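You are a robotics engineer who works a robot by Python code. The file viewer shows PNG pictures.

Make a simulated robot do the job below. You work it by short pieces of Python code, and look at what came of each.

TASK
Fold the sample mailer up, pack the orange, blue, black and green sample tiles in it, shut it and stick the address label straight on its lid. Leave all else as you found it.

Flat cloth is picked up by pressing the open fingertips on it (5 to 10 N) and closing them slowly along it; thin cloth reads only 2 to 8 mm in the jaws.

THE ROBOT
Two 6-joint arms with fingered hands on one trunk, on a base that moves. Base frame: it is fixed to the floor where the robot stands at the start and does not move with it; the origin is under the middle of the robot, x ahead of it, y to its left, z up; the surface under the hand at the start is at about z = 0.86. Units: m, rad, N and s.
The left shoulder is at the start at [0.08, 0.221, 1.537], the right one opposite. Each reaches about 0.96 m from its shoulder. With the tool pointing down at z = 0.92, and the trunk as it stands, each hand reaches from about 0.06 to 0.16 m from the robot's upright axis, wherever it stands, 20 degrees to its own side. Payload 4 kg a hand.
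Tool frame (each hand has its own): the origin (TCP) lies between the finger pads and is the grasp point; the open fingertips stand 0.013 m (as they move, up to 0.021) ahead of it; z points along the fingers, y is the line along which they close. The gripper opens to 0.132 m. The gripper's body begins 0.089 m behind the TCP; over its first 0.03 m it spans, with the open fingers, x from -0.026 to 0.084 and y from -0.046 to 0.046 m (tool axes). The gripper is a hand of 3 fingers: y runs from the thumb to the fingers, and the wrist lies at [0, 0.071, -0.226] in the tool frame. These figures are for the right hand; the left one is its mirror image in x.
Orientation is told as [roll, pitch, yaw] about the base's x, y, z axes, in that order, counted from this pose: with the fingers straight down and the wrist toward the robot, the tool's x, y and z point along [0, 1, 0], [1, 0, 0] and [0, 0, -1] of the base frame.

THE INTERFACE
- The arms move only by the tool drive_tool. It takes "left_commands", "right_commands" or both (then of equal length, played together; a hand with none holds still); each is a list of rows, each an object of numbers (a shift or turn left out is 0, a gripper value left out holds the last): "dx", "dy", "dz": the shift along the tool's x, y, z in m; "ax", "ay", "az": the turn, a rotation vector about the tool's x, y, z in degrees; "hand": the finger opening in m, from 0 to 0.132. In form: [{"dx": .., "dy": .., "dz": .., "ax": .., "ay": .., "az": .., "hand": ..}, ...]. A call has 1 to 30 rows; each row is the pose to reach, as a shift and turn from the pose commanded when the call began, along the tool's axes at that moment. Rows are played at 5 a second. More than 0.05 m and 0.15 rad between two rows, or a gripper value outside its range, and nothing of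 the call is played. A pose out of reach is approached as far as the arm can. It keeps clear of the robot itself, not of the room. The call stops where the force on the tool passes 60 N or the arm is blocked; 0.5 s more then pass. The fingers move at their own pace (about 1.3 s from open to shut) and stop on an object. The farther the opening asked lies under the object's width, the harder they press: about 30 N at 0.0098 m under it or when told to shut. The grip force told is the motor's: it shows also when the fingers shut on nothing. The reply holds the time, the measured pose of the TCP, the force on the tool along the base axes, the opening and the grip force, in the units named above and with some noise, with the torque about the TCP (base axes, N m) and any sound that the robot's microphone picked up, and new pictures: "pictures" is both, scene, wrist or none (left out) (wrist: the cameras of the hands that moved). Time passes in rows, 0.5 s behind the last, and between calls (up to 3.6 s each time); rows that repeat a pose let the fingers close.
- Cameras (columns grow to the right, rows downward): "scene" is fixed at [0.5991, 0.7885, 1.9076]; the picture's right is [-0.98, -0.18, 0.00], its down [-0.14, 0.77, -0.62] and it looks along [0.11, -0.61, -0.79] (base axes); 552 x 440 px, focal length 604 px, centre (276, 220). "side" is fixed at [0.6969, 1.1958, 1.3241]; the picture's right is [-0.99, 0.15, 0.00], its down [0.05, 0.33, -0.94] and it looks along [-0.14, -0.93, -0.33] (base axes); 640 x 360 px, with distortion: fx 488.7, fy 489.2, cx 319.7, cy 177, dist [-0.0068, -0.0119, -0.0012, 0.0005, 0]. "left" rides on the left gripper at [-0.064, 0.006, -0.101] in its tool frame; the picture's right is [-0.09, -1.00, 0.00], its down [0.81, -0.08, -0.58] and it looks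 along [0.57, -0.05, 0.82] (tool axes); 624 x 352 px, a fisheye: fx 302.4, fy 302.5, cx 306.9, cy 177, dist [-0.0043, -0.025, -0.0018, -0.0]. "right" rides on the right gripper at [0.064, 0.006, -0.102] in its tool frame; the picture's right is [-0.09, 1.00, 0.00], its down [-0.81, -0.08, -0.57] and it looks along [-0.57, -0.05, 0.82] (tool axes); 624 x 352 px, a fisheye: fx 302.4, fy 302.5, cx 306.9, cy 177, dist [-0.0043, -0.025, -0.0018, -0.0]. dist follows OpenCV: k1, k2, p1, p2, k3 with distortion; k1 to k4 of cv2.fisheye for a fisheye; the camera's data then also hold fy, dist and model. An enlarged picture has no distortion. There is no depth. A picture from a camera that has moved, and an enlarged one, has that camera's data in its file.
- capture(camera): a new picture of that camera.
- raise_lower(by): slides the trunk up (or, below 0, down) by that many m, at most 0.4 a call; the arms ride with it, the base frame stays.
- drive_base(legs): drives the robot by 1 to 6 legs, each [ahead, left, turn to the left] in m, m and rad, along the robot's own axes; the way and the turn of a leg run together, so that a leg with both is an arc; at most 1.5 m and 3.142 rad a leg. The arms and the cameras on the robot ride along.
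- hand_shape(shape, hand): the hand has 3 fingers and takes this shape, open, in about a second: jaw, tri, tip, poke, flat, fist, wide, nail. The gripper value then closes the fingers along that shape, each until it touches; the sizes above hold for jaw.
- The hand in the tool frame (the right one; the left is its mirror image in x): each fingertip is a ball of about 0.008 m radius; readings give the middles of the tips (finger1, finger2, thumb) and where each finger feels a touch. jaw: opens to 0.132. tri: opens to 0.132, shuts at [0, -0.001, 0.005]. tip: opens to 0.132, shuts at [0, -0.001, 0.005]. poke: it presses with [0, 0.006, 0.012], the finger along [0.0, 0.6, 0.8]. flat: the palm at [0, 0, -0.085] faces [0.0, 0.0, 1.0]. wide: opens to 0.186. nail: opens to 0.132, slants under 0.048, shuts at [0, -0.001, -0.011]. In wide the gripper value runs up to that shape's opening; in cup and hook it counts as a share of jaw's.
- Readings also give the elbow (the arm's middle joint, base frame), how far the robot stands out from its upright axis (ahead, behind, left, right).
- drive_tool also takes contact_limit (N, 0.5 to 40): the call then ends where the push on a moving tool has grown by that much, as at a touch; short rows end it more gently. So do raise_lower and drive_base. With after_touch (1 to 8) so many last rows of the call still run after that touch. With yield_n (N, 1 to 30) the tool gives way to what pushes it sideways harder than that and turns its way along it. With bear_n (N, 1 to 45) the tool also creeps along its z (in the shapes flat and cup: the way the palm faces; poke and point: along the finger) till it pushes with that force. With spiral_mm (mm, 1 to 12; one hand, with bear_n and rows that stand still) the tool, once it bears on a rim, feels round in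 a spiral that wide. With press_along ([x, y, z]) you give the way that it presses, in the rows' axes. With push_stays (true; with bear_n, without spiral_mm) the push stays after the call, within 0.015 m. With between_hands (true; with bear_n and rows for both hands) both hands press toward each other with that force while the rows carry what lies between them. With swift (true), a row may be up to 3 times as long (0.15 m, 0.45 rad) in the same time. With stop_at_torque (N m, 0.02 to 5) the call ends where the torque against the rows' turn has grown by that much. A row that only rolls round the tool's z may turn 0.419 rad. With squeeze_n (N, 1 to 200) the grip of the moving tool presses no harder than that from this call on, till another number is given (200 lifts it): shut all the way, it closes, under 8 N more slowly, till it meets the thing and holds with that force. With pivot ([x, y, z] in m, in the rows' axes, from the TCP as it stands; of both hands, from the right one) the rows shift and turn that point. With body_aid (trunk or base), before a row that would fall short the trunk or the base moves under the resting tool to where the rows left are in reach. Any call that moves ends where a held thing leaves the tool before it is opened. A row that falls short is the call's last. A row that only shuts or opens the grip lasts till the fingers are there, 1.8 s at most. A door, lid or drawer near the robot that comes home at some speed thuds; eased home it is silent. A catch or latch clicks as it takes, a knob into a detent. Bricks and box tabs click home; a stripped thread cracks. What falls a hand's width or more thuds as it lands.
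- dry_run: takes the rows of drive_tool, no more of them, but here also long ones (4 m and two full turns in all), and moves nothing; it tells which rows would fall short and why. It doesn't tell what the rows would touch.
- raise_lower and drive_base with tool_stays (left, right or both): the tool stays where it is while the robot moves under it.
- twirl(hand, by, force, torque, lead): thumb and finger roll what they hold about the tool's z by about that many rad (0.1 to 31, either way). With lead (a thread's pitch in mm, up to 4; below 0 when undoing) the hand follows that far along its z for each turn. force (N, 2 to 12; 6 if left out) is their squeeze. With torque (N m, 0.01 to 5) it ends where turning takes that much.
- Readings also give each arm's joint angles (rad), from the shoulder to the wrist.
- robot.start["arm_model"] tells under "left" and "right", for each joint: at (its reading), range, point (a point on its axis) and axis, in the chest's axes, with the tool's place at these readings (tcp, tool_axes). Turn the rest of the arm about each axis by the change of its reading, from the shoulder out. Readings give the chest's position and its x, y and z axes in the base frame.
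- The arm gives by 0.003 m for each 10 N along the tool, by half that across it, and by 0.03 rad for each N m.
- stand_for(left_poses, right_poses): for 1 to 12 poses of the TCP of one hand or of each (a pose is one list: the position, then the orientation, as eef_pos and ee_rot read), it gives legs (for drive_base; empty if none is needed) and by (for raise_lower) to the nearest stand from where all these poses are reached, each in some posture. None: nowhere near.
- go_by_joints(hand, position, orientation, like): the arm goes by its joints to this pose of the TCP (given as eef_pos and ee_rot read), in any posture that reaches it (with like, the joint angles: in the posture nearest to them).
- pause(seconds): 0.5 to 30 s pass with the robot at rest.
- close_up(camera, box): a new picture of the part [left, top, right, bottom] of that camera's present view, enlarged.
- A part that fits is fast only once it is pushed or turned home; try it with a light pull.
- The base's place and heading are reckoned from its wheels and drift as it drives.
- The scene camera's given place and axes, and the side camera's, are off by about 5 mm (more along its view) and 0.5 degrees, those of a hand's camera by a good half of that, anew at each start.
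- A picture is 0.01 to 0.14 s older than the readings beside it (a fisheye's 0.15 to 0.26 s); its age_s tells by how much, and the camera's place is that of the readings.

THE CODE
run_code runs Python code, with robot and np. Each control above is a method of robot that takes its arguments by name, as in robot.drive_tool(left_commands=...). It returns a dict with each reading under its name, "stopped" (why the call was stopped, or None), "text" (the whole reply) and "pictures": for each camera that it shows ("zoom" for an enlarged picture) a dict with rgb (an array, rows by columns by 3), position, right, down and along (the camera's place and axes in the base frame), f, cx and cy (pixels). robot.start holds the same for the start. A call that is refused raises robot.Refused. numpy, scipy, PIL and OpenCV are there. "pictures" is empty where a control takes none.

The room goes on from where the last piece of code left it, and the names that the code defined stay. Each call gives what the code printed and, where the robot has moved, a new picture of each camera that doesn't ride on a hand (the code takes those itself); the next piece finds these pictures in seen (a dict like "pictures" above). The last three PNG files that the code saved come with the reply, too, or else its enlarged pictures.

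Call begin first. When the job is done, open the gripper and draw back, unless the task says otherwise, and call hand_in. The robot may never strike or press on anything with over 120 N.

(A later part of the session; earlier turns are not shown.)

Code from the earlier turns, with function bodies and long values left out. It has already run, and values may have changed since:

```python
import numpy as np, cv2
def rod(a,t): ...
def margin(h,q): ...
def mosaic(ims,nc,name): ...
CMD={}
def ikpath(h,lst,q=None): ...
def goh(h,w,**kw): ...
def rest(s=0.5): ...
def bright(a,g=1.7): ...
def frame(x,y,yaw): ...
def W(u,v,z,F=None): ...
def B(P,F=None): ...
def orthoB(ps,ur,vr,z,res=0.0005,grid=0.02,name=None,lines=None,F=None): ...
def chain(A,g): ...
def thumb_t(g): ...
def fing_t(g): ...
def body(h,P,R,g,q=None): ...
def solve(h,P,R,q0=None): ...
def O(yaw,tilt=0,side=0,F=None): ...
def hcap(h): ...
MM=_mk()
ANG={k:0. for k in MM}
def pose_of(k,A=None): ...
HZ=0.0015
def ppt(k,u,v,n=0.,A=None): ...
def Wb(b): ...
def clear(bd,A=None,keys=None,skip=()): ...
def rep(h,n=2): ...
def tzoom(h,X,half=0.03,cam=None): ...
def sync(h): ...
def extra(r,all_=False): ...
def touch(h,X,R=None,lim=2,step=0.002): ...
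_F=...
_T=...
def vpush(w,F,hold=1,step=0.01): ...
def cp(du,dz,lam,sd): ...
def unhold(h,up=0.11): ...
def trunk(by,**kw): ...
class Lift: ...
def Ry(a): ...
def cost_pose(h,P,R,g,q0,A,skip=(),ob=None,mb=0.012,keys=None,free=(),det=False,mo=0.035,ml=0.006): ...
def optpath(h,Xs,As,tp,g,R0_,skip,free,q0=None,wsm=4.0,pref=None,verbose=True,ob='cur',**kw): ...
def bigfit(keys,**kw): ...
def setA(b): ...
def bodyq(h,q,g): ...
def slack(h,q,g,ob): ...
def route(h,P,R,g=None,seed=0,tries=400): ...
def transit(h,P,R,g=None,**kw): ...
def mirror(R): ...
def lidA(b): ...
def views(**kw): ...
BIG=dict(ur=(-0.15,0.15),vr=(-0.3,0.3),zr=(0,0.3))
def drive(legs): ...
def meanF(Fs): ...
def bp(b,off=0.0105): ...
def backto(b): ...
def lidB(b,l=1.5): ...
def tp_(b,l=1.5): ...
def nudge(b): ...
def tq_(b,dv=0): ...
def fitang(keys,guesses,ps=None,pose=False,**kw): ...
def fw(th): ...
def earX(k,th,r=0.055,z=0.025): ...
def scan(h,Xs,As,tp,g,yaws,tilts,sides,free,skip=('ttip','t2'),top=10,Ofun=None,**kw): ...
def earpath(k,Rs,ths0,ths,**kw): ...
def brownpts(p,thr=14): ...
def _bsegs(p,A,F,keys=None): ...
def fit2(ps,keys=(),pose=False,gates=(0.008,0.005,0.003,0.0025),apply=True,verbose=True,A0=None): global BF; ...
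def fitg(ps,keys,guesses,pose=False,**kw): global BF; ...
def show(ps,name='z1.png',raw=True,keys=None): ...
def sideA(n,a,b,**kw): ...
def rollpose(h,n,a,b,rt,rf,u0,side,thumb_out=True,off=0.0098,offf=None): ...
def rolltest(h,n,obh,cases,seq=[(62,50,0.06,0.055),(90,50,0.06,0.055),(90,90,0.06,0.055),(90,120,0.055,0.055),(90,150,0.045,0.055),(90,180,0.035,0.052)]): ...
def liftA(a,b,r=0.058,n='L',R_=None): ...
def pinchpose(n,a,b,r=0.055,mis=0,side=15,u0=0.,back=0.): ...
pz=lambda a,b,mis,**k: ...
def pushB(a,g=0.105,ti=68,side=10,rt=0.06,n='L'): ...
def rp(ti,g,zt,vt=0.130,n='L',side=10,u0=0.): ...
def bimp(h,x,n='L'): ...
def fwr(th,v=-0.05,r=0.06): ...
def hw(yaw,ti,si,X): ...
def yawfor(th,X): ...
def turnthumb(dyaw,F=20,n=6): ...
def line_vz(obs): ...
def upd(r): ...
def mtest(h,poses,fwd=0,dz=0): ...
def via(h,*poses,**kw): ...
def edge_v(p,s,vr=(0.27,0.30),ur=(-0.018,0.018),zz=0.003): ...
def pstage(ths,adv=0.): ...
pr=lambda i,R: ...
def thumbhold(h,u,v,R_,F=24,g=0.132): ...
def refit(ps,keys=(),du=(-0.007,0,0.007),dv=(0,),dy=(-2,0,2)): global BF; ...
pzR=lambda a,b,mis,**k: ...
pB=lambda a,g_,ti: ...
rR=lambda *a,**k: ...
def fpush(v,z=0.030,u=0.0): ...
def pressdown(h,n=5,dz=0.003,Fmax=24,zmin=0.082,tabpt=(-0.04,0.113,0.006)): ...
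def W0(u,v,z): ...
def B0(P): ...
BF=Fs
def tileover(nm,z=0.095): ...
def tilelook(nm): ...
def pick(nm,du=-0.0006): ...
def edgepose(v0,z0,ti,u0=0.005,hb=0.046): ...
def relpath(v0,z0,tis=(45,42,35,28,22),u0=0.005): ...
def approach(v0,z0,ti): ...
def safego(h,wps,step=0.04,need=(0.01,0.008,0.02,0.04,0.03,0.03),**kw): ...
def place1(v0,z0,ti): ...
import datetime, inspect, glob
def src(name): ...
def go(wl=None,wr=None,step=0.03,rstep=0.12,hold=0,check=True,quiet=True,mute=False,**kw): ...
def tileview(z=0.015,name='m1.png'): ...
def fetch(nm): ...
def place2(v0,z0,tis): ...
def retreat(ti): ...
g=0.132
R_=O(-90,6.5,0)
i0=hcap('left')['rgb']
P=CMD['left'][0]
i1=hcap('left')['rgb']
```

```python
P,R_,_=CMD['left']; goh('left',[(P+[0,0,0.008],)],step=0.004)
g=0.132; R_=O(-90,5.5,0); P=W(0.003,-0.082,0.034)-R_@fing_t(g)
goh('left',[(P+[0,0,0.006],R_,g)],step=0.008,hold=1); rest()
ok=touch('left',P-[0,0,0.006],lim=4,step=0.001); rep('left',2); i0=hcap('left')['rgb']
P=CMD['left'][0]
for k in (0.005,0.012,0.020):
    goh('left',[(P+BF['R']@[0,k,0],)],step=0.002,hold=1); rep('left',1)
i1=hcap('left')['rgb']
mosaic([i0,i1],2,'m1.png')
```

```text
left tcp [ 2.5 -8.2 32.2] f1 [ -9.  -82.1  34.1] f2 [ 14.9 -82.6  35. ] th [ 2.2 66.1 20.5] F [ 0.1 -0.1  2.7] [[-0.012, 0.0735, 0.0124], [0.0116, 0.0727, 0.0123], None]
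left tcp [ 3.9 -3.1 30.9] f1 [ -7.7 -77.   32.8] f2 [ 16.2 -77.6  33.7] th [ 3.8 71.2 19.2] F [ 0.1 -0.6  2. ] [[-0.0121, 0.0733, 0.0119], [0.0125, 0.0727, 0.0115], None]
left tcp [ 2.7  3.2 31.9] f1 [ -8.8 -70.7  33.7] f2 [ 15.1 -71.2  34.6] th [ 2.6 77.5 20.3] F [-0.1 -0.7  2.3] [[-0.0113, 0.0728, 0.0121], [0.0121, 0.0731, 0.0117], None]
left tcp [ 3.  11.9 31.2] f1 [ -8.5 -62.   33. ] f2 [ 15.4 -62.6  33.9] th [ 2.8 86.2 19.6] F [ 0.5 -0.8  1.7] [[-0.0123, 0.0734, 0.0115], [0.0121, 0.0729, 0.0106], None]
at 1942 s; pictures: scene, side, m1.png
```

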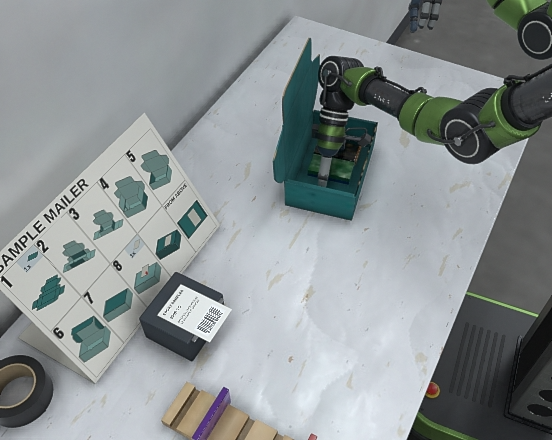

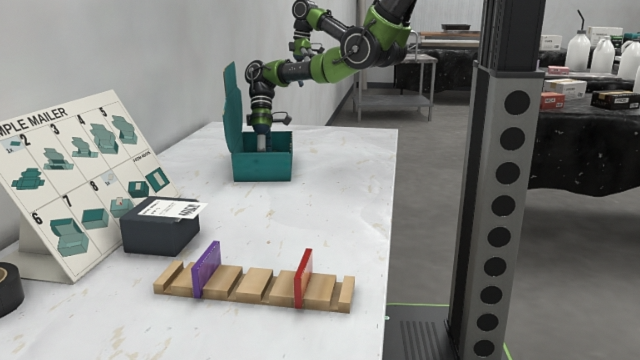

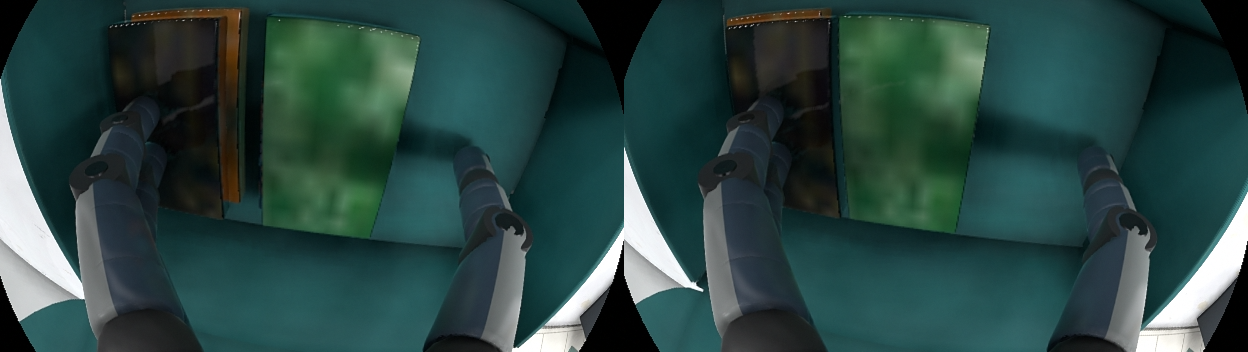

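```python
P,R_,_=CMD['left']; goh('left',[(P+[0,0,0.012],)],step=0.004)
r=safego('left',[(P+[0,0,0.08],O(-90,10,0),0.132),(W(-0.01,0.03,0.165),O(-90,40,14),0.06)],step=0.02,need=(0.005,0.003,0.02,0.04,0.03,0.0))
rest(); tileview(0.025)
for k in ('lid','tuck','dustL','dustR','back','front','inL','inR','spL','sideL'):
    print(k,{a:(np.round(np.array(b)*1000,1).tolist() if isinstance(b,(list,tuple,np.ndarray)) and not isinstance(b[0],str) else b) for a,b in (MM[k].items() if isinstance(MM[k],dict) else enumerate(MM[k]))})
print(ANG)
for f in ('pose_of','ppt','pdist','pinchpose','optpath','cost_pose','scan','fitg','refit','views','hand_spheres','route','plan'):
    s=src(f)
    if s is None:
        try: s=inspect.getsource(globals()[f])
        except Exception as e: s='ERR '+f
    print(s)
```

```text
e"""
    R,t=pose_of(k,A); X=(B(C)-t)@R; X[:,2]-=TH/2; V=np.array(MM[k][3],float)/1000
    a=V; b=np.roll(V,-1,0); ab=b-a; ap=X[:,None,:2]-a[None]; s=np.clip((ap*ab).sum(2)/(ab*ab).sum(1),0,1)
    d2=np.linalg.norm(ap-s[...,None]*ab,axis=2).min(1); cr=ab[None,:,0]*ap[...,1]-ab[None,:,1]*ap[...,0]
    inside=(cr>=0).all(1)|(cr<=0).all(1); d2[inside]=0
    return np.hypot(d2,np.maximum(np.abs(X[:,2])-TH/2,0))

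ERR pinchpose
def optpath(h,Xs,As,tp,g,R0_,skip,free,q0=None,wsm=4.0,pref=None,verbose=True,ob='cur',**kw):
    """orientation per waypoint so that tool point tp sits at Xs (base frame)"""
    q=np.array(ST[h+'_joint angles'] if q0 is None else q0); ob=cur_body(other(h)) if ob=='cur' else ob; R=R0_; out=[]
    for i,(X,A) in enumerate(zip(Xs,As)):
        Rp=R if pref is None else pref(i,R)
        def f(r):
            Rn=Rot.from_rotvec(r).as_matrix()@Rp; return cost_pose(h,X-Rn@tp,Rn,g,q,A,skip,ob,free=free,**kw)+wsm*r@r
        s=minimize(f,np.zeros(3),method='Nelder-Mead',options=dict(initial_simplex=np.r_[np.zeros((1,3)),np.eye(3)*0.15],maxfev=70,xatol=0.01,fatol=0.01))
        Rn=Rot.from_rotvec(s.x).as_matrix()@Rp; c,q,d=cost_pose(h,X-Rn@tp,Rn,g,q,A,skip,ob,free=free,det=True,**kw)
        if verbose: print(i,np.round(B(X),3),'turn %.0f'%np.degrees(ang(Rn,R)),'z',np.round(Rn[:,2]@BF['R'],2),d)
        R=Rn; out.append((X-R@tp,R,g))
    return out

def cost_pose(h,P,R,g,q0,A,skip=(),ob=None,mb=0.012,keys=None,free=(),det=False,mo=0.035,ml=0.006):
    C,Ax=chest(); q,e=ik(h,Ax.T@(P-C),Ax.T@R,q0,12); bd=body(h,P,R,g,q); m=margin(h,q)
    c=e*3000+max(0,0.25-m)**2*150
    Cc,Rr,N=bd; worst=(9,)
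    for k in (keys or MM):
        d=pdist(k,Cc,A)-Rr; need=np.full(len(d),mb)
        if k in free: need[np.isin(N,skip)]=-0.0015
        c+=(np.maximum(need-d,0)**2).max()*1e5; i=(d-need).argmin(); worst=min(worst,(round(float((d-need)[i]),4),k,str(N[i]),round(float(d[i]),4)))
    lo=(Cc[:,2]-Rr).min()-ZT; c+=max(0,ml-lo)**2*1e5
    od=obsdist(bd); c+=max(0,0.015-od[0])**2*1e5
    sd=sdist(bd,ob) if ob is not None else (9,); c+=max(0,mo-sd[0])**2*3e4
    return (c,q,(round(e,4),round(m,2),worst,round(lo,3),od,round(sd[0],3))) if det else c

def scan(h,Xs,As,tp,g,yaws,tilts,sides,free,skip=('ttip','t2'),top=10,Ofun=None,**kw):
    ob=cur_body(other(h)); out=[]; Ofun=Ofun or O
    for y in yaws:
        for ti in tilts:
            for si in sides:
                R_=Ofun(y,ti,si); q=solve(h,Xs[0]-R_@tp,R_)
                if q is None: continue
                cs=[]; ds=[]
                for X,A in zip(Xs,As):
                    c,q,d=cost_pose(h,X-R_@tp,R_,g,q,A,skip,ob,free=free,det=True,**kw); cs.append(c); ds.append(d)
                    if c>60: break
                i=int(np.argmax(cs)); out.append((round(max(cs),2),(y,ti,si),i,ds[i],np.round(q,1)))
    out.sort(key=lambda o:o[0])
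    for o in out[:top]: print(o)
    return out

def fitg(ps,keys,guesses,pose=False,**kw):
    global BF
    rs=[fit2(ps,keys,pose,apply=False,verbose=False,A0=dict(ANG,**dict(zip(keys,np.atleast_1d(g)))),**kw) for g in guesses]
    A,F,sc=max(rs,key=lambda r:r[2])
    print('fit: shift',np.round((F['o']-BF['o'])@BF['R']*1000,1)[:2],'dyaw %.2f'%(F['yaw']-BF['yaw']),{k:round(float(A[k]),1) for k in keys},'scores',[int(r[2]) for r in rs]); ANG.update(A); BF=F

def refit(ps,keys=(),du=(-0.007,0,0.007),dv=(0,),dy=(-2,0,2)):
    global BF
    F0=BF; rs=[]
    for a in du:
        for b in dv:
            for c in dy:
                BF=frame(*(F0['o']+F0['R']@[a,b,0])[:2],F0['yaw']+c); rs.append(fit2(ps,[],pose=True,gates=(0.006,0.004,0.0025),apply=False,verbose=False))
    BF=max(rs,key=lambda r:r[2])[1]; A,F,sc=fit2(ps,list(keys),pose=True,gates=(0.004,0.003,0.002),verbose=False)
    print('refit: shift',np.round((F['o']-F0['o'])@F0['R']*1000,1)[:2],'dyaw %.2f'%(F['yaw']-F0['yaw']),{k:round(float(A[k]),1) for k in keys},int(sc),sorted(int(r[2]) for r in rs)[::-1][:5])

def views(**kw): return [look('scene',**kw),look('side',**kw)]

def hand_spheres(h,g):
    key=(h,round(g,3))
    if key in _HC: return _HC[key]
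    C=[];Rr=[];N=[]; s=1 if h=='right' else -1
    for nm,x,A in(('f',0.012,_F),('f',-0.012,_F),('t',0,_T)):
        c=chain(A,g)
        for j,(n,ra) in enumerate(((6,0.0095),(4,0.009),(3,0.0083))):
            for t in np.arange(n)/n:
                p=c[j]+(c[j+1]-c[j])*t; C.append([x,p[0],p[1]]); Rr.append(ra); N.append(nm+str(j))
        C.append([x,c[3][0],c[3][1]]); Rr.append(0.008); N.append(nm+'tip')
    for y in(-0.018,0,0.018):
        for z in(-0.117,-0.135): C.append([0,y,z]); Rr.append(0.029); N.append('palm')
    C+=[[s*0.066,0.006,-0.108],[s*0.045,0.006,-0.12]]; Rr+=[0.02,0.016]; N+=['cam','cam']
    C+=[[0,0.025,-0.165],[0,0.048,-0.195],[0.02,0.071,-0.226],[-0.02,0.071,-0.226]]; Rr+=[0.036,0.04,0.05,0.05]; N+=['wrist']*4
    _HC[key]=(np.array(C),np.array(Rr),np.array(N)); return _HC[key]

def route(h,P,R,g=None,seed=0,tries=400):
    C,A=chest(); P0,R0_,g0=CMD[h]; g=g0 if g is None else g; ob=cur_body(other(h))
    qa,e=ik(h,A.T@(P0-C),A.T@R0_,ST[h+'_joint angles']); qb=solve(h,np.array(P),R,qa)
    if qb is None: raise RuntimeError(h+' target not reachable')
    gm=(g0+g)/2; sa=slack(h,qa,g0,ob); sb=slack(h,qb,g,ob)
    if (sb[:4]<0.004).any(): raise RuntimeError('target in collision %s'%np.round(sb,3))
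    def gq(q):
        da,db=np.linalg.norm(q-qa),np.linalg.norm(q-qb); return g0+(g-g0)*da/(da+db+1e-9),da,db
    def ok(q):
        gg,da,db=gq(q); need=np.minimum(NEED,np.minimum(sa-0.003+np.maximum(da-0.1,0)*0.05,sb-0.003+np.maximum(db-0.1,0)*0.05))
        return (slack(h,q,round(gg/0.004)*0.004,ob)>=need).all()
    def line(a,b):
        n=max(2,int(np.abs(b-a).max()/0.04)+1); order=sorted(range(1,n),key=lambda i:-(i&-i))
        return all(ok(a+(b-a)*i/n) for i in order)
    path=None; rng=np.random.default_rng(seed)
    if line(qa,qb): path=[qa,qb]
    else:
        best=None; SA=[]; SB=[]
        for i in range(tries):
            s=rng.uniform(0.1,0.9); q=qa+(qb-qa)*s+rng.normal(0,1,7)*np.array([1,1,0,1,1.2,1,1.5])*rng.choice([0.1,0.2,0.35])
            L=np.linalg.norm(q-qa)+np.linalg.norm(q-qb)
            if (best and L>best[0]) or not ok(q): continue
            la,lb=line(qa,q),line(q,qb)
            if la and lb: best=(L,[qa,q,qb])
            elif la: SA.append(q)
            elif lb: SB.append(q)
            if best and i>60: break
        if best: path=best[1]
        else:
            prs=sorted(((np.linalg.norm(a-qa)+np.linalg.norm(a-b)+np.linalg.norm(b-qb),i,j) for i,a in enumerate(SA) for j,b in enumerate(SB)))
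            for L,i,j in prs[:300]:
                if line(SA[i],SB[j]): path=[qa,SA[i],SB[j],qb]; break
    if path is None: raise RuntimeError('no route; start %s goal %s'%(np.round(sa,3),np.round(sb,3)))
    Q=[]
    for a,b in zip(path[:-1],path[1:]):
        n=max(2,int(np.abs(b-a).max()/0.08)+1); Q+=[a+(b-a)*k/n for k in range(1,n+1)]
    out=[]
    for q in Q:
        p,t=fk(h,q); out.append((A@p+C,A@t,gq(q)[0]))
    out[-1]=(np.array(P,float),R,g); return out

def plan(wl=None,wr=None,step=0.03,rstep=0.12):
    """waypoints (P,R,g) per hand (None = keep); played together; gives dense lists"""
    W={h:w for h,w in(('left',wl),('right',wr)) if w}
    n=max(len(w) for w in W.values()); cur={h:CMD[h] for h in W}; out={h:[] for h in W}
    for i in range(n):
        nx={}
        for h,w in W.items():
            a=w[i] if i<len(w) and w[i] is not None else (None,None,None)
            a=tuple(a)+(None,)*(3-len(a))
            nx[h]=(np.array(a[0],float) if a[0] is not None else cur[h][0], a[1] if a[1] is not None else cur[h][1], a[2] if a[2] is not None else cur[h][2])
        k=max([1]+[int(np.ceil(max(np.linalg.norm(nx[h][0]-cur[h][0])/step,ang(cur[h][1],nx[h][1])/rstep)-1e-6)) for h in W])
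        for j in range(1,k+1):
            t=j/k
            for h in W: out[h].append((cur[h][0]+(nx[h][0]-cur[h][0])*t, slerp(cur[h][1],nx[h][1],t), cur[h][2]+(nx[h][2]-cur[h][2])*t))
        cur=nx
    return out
at 1946 s; pictures: scene, side, m1.png
```

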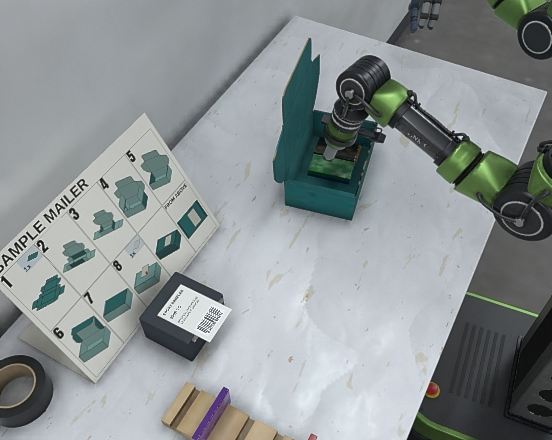

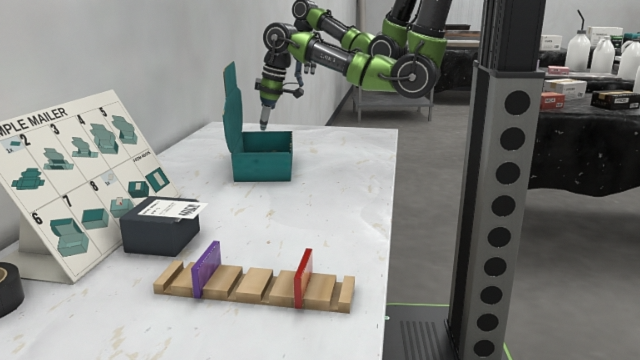

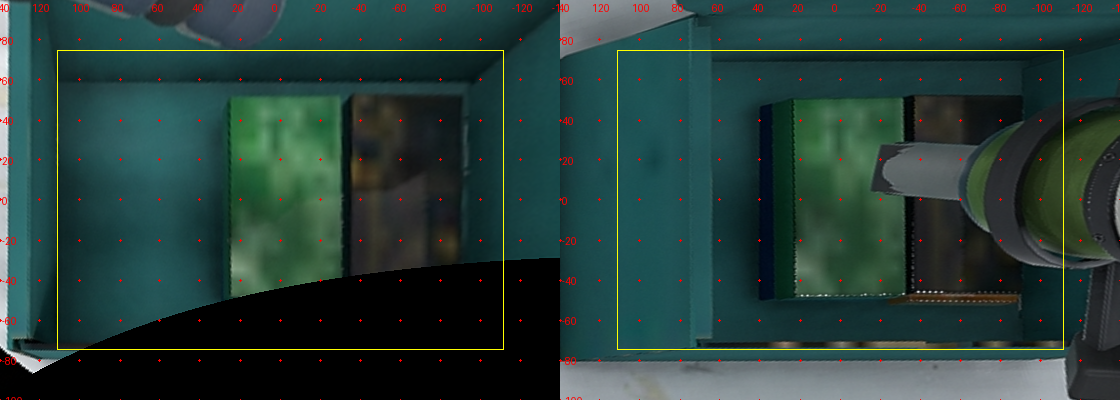

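```python
g=0.132; R_=O(-90,8,0); P=W(0.0,0.1165,0.091)-R_@thumb_t(g)
r=safego('left',[(P+[0,0,0.05],O(-90,16,3),g),(P+[0,0,0.012],R_,g)],step=0.015,need=(0.005,0.003,0.02,0.04,0.03,0.0),hold=1); rest()
ps=views(**BIG)+[hcap('left')]; refit(ps,('front','back','lid','tuck'))
P=W(0.0,0.1165,0.091)-R_@thumb_t(g); goh('left',[(P+[0,0,0.008],R_,g)],step=0.004,hold=1); rest()
ok=touch('left',P-[0,0,0.005],lim=2,step=0.001); rep('left',2)
show([ps[0],hcap('left')],'z1.png')
```

```text
refit: shift [-0.2  3.1] dyaw -0.08 {'front': 89.4, 'back': 86.9, 'lid': 1.2, 'tuck': -0.3} 841 [787, 787, 783, 588, 569]
left tcp [ -0.1  42.2 104. ] f1 [-11.7 -32.  108. ] f2 [ 11.7 -31.3 108.5] th [ -0.1 116.5  89.6] F [-0.2  0.1  0.8] [None, None, [0.0001, -0.0745, 0.012]]
at 1955 s; pictures: scene, side, z1.png
```

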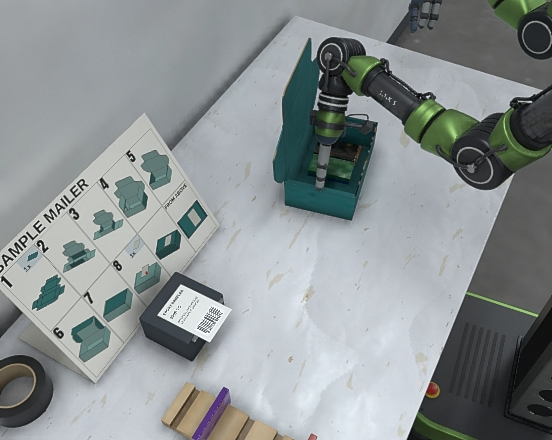

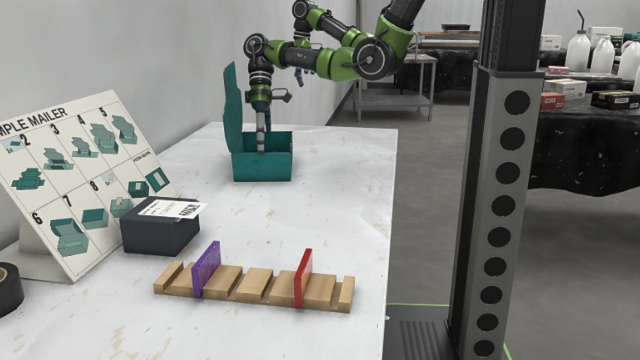

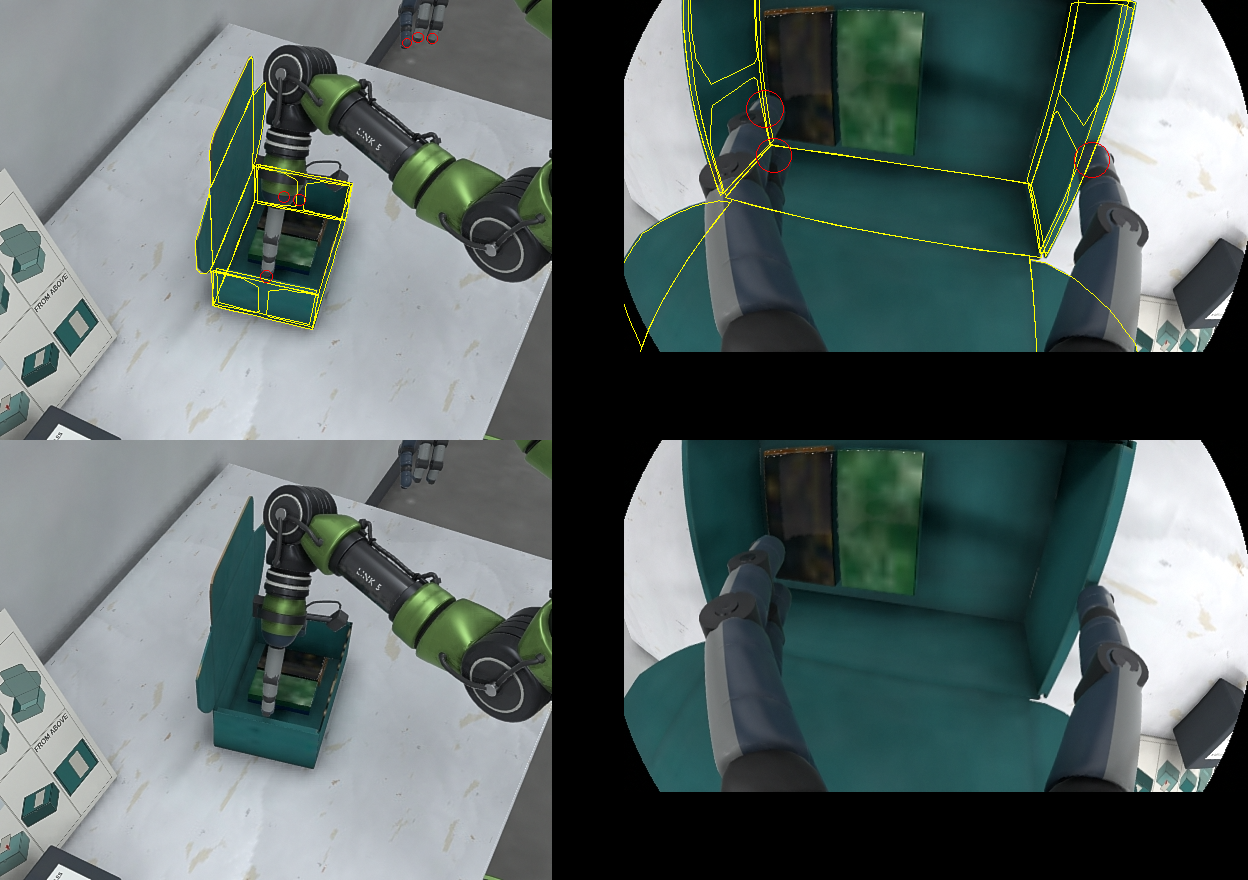

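```python
P,R_,_=CMD['left']; goh('left',[(P+[0,0,0.004],),(P+BF['R']@[0,-0.0025,0.004],)],step=0.003,hold=1); rest()
ok=touch('left',P+BF['R']@[0,-0.0025,-0.004],lim=2,step=0.001); rep('left',2)
for k in range(6):
    P,R_,g_=CMD['left']; r=goh('left',[(P-[0,0,0.002],R_)],step=0.001,hold=2,mute=True,check=False); CMD['left']=(P-[0,0,0.002],R_,g_) if not r['stopped'] else CMD['left']
    print(extra(r),end=' '); P_,T,F=rep('left',1)
    if r['stopped'] or F[2]>17 or abs((F@BF['R'])[1])>4: break
z=tzoom('left',W(0.0,0.11,0.03),0.08); i0=bright(z['rgb'],1.5)
sync('left'); P=CMD['left'][0]; goh('left',[(P+[0,0,0.02],)],step=0.003); rest()
z=tzoom('left',W(0.0,0.11,0.03),0.08); mosaic([i0,bright(z['rgb'],1.5)],2,'m1.png')
```

```text
left tcp [  1.   40.1 106.1] f1 [-10.5 -34.  110.1] f2 [ 12.9 -33.4 110.6] th [  0.7 113.2  91. ] F [0.3 0.  0.5] [None, None, [0.0, -0.075, 0.0118]]
[] left tcp [  1.   39.9 103.7] f1 [-10.5 -34.3 107.4] f2 [ 12.9 -33.6 107.9] th [  0.8 113.   88.9] F [-0.4 -0.1  3.3] [None, None, [-0.0002, -0.0754, 0.0107]]
[] left tcp [  0.3  40.8 102.4] f1 [-11.3 -33.4 106. ] f2 [ 12.1 -32.7 106.4] th [  0.1 114.   87.7] F [-0.2  0.7  4.5] [None, None, [-0.0003, -0.0739, 0.0114]]
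[] left tcp [  2.2  40.6 102.1] f1 [ -9.6 -33.6 105.1] f2 [ 13.8 -33.  105.6] th [  2.  113.9  88. ] F [0.4 0.5 6. ] [None, None, [0.0001, -0.075, 0.0108]]
   SOUND> heard: click, click
['heard: click, click']    SOUND> heard: click, click
left tcp [ -0.4  40.  100.7] f1 [-12.1 -34.2 103.5] f2 [ 11.3 -33.6 104. ] th [ -0.5 113.3  86.8] F [-0.3 -0.2  9. ] [None, None, [0.0002, -0.0754, 0.0107]]
[] left tcp [  0.9  39.6 100.8] f1 [-10.7 -34.6 102.9] f2 [ 12.7 -33.9 103.5] th [  0.6 113.1  87.5] F [-0.  -0.9 11.5] [None, None, [-0.0001, -0.0751, 0.0098]]
[] left tcp [ 1.3 39.5 98.5] f1 [-10.4 -34.7 100.1] f2 [ 13.  -34.1 100.7] th [  2.  114.6  86.7] F [-0.2 -1.5 15. ] [None, None, [0.0002, -0.0749, 0.0099]]
at 1971 s; pictures: scene, side, m1.png
```

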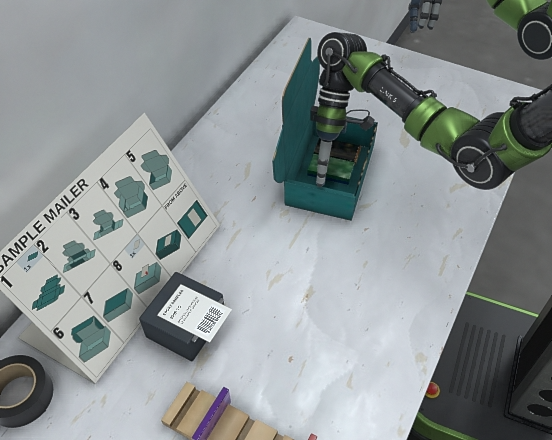

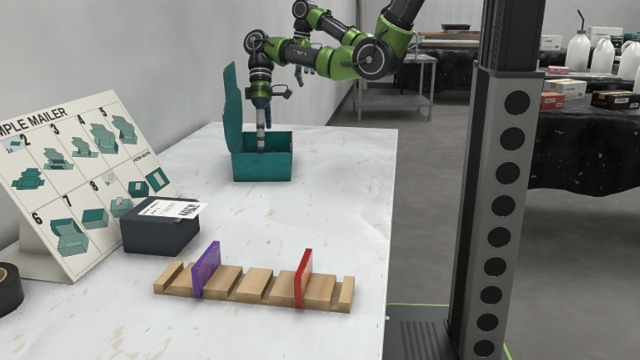

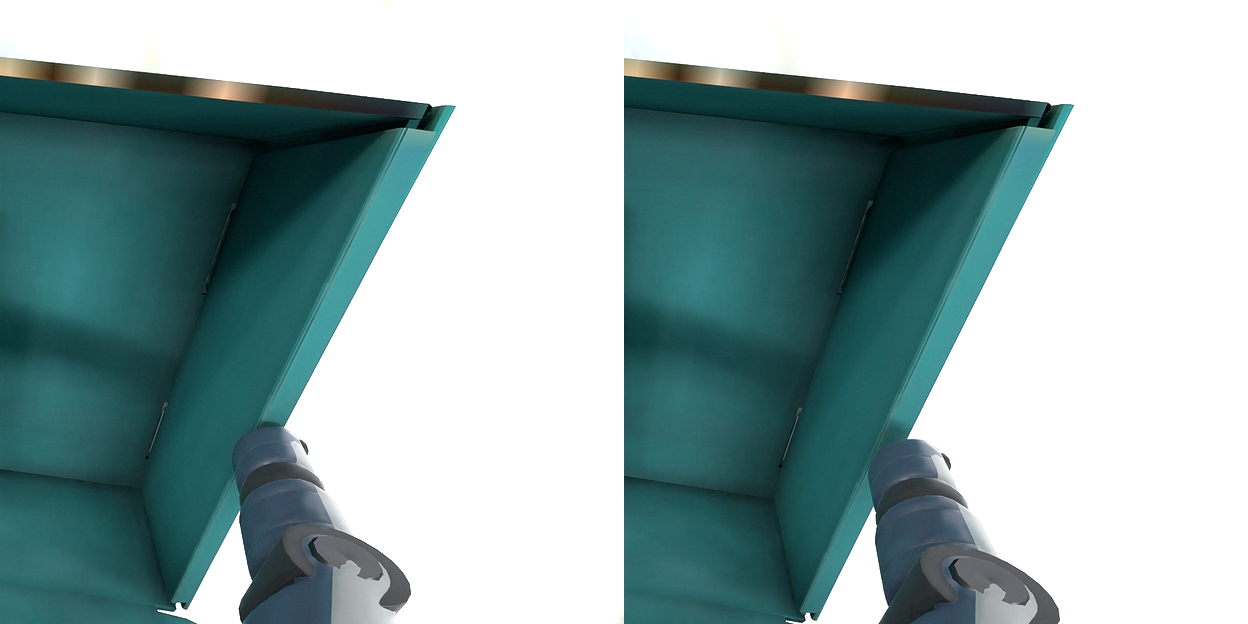

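```python
P,R_,_=CMD['left']; goh('left',[(P+[0,0,-0.007],)],step=0.003,hold=1); rest(2); rep('left',1)
ok=touch('left',P+[0,0,-0.018],lim=1.5,step=0.001); rep('left',3)
for k in range(6):
    P,R_,g_=CMD['left']; r=goh('left',[(P-[0,0,0.002],R_)],step=0.001,hold=2,mute=True,check=False); CMD['left']=(P-[0,0,0.002],R_,g_) if not r['stopped'] else CMD['left']
    print(extra(r),end=' '); P_,T,F=rep('left',1)
    if r['stopped'] or F[2]>15 or abs((F@BF['R'])[1])>4: break
sync('left'); P=CMD['left'][0]; goh('left',[(P+[0,0,0.02],)],step=0.003); rest()
```

```text
left tcp [  0.1  39.9 106.3] f1 [-11.5 -34.3 110.5] f2 [ 11.9 -33.6 111. ] th [  0.1 113.7  92.1] F [ 0.4  0.2 -0.1] 
left tcp [  0.1  41.3 104.2] f1 [-11.6 -32.9 108.2] f2 [ 11.8 -32.2 108.7] th [  0.1 115.1  90.1] F [0.1 0.3 0.7] [None, None, [0.0005, -0.0752, 0.0122]]
[] left tcp [  0.4  40.4 103.9] f1 [-11.2 -33.8 107.9] f2 [ 12.2 -33.1 108.4] th [  0.3 114.3  89.9] F [ 0.  -0.3  1.5] [None, None, [0.0004, -0.075, 0.0115]]
[] left tcp [ -0.9  39.7 102.7] f1 [-12.5 -34.4 106.3] f2 [ 10.9 -33.8 106.7] th [ -1.3 113.5  89. ] F [-0.1  0.   4. ] [None, None, [0.0003, -0.0749, 0.0109]]
[] left tcp [ -0.5  39.3 103.4] f1 [-12.2 -34.9 106.5] f2 [ 11.2 -34.3 107. ] th [ -0.5 113.3  90.5] F [ 0.  -0.1  7.2] [None, None, [-0.0004, -0.0743, 0.0114]]
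[] left tcp [  1.1  40.6 100.4] f1 [-10.4 -33.7 103.1] f2 [ 12.9 -33.  103.6] th [  1.5 116.5  87. ] F [-0.2  0.2  9.2] [None, None, [-0.0002, -0.0749, 0.0092]]
[] left tcp [  0.6  38.1 101.6] f1 [-10.9 -36.2 103.6] f2 [ 12.5 -35.5 104.1] th [  0.9 112.   89.1] F [-0.6 -0.1 12.8] [None, None, [-0.0007, -0.0754, 0.0096]]
[] left tcp [ 0.3 39.9 99.6] f1 [-11.1 -34.4 100.9] f2 [ 12.3 -33.7 101.6] th [  0.2 115.3  87.4] F [-0.8 -1.2 17.5] [None, None, [-0.0001, -0.075, 0.0097]]
at 1989 s; pictures: scene, side
```

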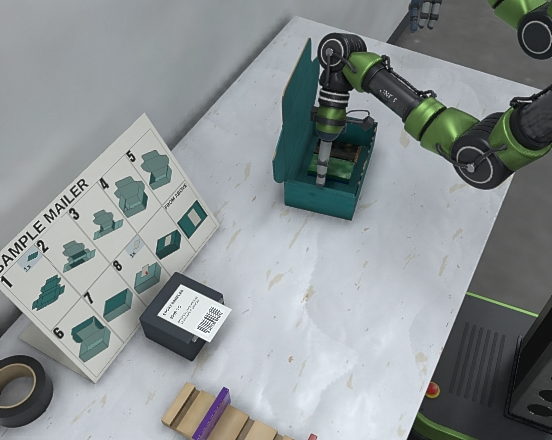

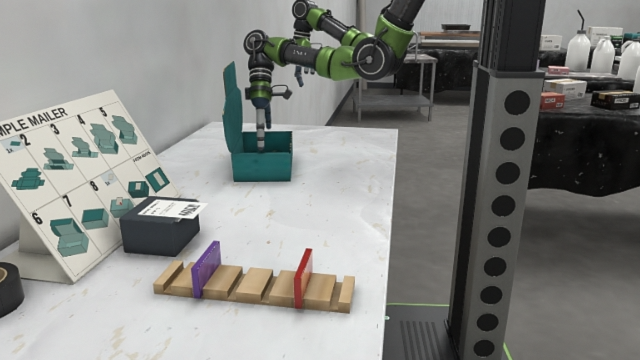

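```python
P,R_,_=CMD['left']
r=safego('left',[(P+[0,0,0.04],O(-90,14,3),0.132),(W(-0.06,0.17,0.17),O(-90,38,10),0.06)],step=0.025,need=(0.005,0.003,0.02,0.04,0.03,0.0))
transit('left',W(-0.05,0.25,0.15),O(-100,45,0),0.06)
g=0.132; R_=O(90,8,0); P=W(0.0,-0.119,0.091)-R_@thumb_t(g)
transit('right',P+[0,0,0.05],O(90,16,-3),g); goh('right',[(P+[0,0,0.012],R_,g)],step=0.015,hold=1); rest()
ps=views(**BIG)+[hcap('left'),hcap('right')]; refit(ps,('front','back','lid','tuck'),du=(0,),dv=(-0.003,0,0.003),dy=(0,))
show(ps[2:],'z1.png')
```

```text
refit: shift [ 0.8 -0.4] dyaw -0.17 {'front': 88.6, 'back': 88.1, 'lid': -0.9, 'tuck': 1.5} 1187 [1153, 1129, 1115]
at 1999 s; pictures: scene, side, z1.png
```

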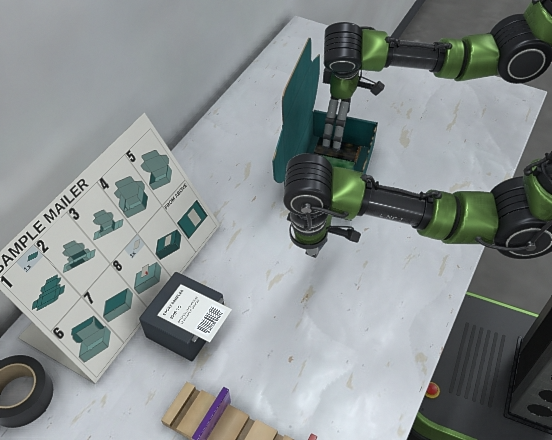

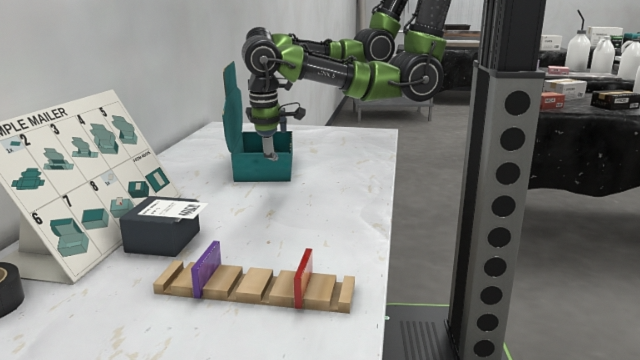

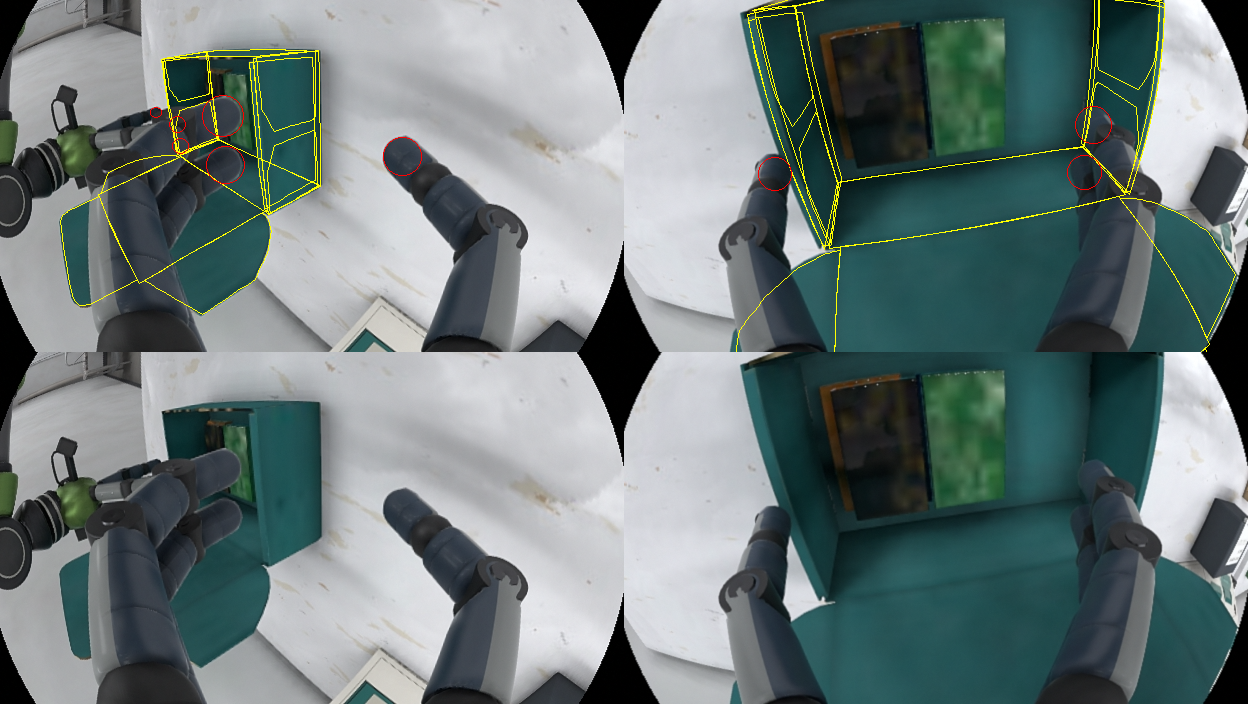

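```python
z=tzoom('right',W(-0.01,-0.117,0.082),0.05)
a=orthoB(z,(-0.06,0.04),(-0.15,-0.08),0.082,res=0.0002,grid=0.01)
mosaic([bright(a,1.5),bright(z['rgb'],1.5)],2,'m1.png')
```

```text
at 1999 s; pictures: m1.png
```

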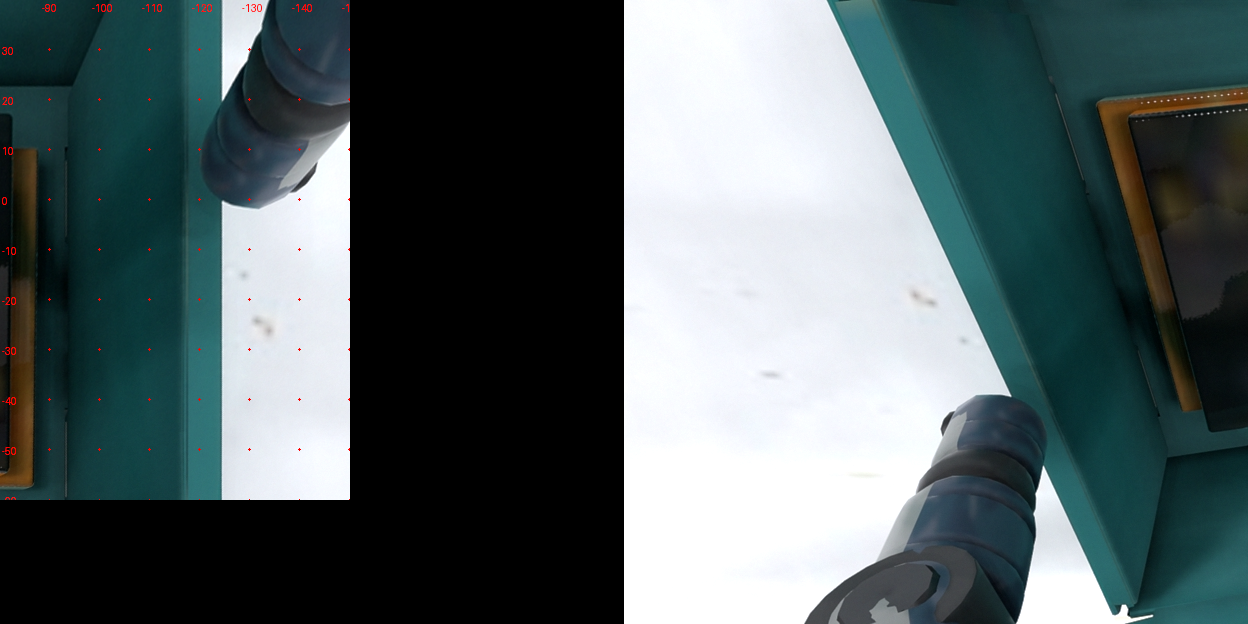

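```python
h='right'; g=0.132; R_=O(90,8,0); P=W(0.0,-0.1193,0.091)-R_@thumb_t(g)
goh(h,[(P+[0,0,0.006],R_,g)],step=0.004,hold=1); rest()
ok=touch(h,P-[0,0,0.005],lim=1.5,step=0.001); rep(h,3)
for k in range(8):
    P,R_,g_=CMD[h]; r=goh(h,[(P-[0,0,0.002],R_)],step=0.001,hold=2,mute=True,check=False); CMD[h]=(P-[0,0,0.002],R_,g_) if not r['stopped'] else CMD[h]
    print(extra(r),end=' '); P_,T,F=rep(h,1)
    if r['stopped'] or F[2]>14 or abs((F@BF['R'])[1])>4: break
sync(h); P=CMD[h][0]; goh(h,[(P+[0,0,0.02],)],step=0.003); rest()
```

```text
right tcp [ -1.2 -46.9 104. ] f1 [-14.2  27.5 109.1] f2 [ 10.5  27.1 109.8] th [  -0.9 -121.2   89.6] F [ 0.2 -0.1  1.2] [None, None, [-0.0005, -0.0748, 0.0117]]
[] right tcp [ -0.4 -45.8 103.4] f1 [-13.5  28.6 108.2] f2 [ 11.2  28.1 108.9] th [  -0.4 -120.7   89.9] F [-0.3 -0.5  3. ] [None, None, [0.0002, -0.0749, 0.0116]]
[] right tcp [ -0.5 -44.5 102.2] f1 [-13.4  29.9 106.4] f2 [ 11.3  29.4 107.3] th [  -1.3 -117.6   88.8] F [-0.6 -0.2  5.2] [None, None, [-0.0003, -0.0748, 0.011]]
[] right tcp [ -0.7 -46.1 101.2] f1 [-13.7  28.4 105. ] f2 [ 11.   28.  105.8] th [  -1.4 -119.2   88.2] F [-0.2 -0.   8.5] [None, None, [0.0, -0.0752, 0.011]]
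[] right tcp [  0.3 -47.1  99.7] f1 [-12.3  27.4 103. ] f2 [ 12.4  26.8 103.9] th [   0.8 -121.2   87.5] F [-1.3 -0.4 10.3] [None, None, [-0.0002, -0.0753, 0.0089]]
[] right tcp [  0.2 -45.5  99.8] f1 [-12.5  29.  102.5] f2 [ 12.2  28.5 103.4] th [   0.6 -120.5   87.4] F [-0.8 -0.  14.3] [None, None, [0.0, -0.0759, 0.0102]]
at 2015 s; pictures: scene, side
```

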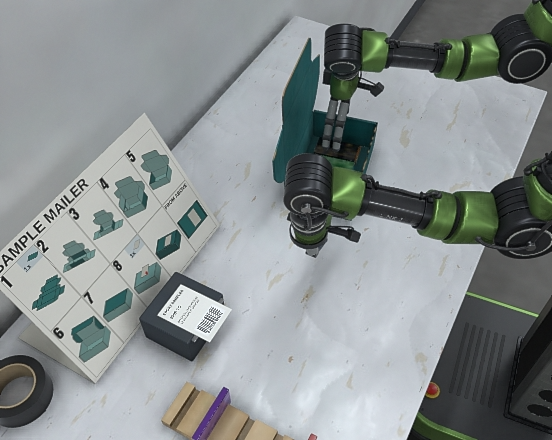

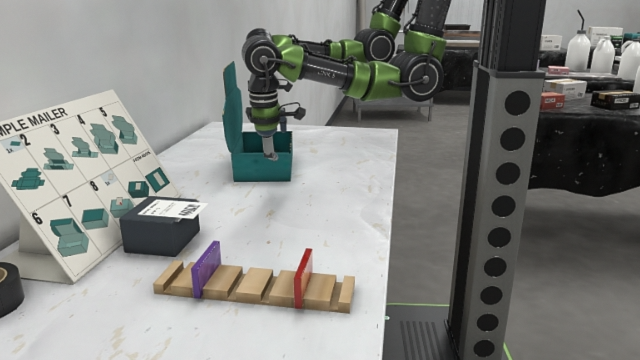

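```python
P,R_,_=CMD['right']
r=safego('right',[(P+[0,0,0.04],O(90,14,-3),0.132),(W(-0.06,-0.17,0.17),O(90,38,-10),0.06)],step=0.025,need=(0.005,0.003,0.02,0.04,0.03,0.0))
transit('right',W(-0.05,-0.25,0.15),O(100,45,0),0.06); rest()
BF=frame(*(BF['o']+BF['R']@[0,-0.002,0])[:2],BF['yaw'])
print('HZ',HZ, BF['o'],BF['yaw'])
def lidA(ph,th=None,tk=None,A=None):
    A=dict(A or ANG); A['lid']=ph+(90-A['back'])
    if th is not None: A['dustL']=A['dustR']=th
    if tk is not None: A['tuck']=tk
    return A
def dustpose(h,A,s,d,beta,ys,mis=0,mis2=0,g=0.0):
    sg=1 if h=='left' else -1; k='dustL' if sg>0 else 'dustR'
    Rk,_=pose_of(k,A); es,ed,n=BF['R']@Rk[:,0],BF['R']@Rk[:,1]*sg,BF['R']@Rk[:,2]
    z=-(np.cos(np.radians(beta))*es+np.sin(np.radians(beta))*ed); y=ys*n; x=np.cross(y,z); R_=np.c_[x,y,z]
    ax=np.cross(ed,n)   # positive = further folded
    R_=rod(ax,np.radians(mis))@rod(np.cross(es,n),np.radians(mis2))@R_
    X=Wb(ppt(k,0.154+s,sg*(0.110+d),0,A)); return (X-R_@np.array([0,0,0.0045]),R_,g)
import time; t0=time.time()
for ph,th in ((0,0),(5,45),(10,92),(30,92),(50,92)):
    A=lidA(ph,th)
    for ys in (-1,1):
        row=[]
        for beta in (-20,0,20,40,60,80):
            o=[]
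            for h in ('left','right'):
                P,R_,g=dustpose(h,A,0.108,0.045,beta,ys,g=0.004); q=solve(h,P,R_)
                if q is None: o.append('  --   '); continue
                c=clear(body(h,P,R_,g,q),A,keys=[k for k in MM if not k.startswith('dust')])[0]
                o.append('%.2f/%2d'%(margin(h,q),c[0]*1000))
            row.append('%d:%s %s'%(beta,*o))
        print(ph,th,ys,' | '.join(row))
print(time.time()-t0)
```

```text
HZ 0.0015 [ 0.6501 -0.1885  0.    ] -6.992642490694857
0 0 -1 -20:  --      --    | 0:  --      --    | 20:  --      --    | 40:  --      --    | 60:  --      --    | 80:  --      --   
0 0 1 -20:0.10/-12   --    | 0:0.09/26   --    | 20:0.05/26   --    | 40:  --      --    | 60:  --    0.06/31 | 80:0.11/35 0.27/35
5 45 -1 -20:  --      --    | 0:  --      --    | 20:0.00/18   --    | 40:0.17/28 0.05/28 | 60:0.29/31 0.14/31 | 80:0.31/34 0.16/34
5 45 1 -20:0.27/-15 0.41/-15 | 0:0.45/24 0.58/24 | 20:0.64/25 0.71/25 | 40:0.59/27 0.69/27 | 60:0.69/30 0.59/30 | 80:  --    0.36/34
10 92 -1 -20:0.21/-25 0.13/-25 | 0:0.42/ 8 0.32/ 8 | 20:0.61/12 0.61/12 | 40:0.59/27 0.66/27 | 60:0.72/30 0.77/30 | 80:  --    0.91/34
10 92 1 -20:  --      --    | 0:  --    0.11/13 | 20:0.18/23 0.34/23 | 40:0.37/25 0.59/25 | 60:0.49/28 0.77/28 | 80:0.49/16 0.77/16
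30 92 -1 -20:0.47/-25 0.36/-25 | 0:0.60/ 8 0.66/ 8 | 20:0.61/12 0.67/12 | 40:0.76/27 0.80/27 | 60:  --    0.84/30 | 80:  --      --   
30 92 1 -20:0.00/-25 0.14/-25 | 0:0.20/13 0.37/13 | 20:0.37/23 0.61/23 | 40:0.46/25 0.75/25 | 60:0.43/25 0.72/25 | 80:0.28/-3 0.52/-3
50 92 -1 -20:0.65/-25 0.73/-25 | 0:0.69/ 8 0.74/ 8 | 20:0.76/11 0.82/11 | 40:  --    0.74/10 | 60:  --      --    | 80:  --      --   
50 92 1 -20:0.25/-25 0.44/-25 | 0:0.41/13 0.66/13 | 20:0.46/17 0.77/17 | 40:0.40/15 0.69/15 | 60:0.22/-3 0.44/-3 | 80:  --      --   
18.074116945266724
at 2020 s; pictures: scene, side
```

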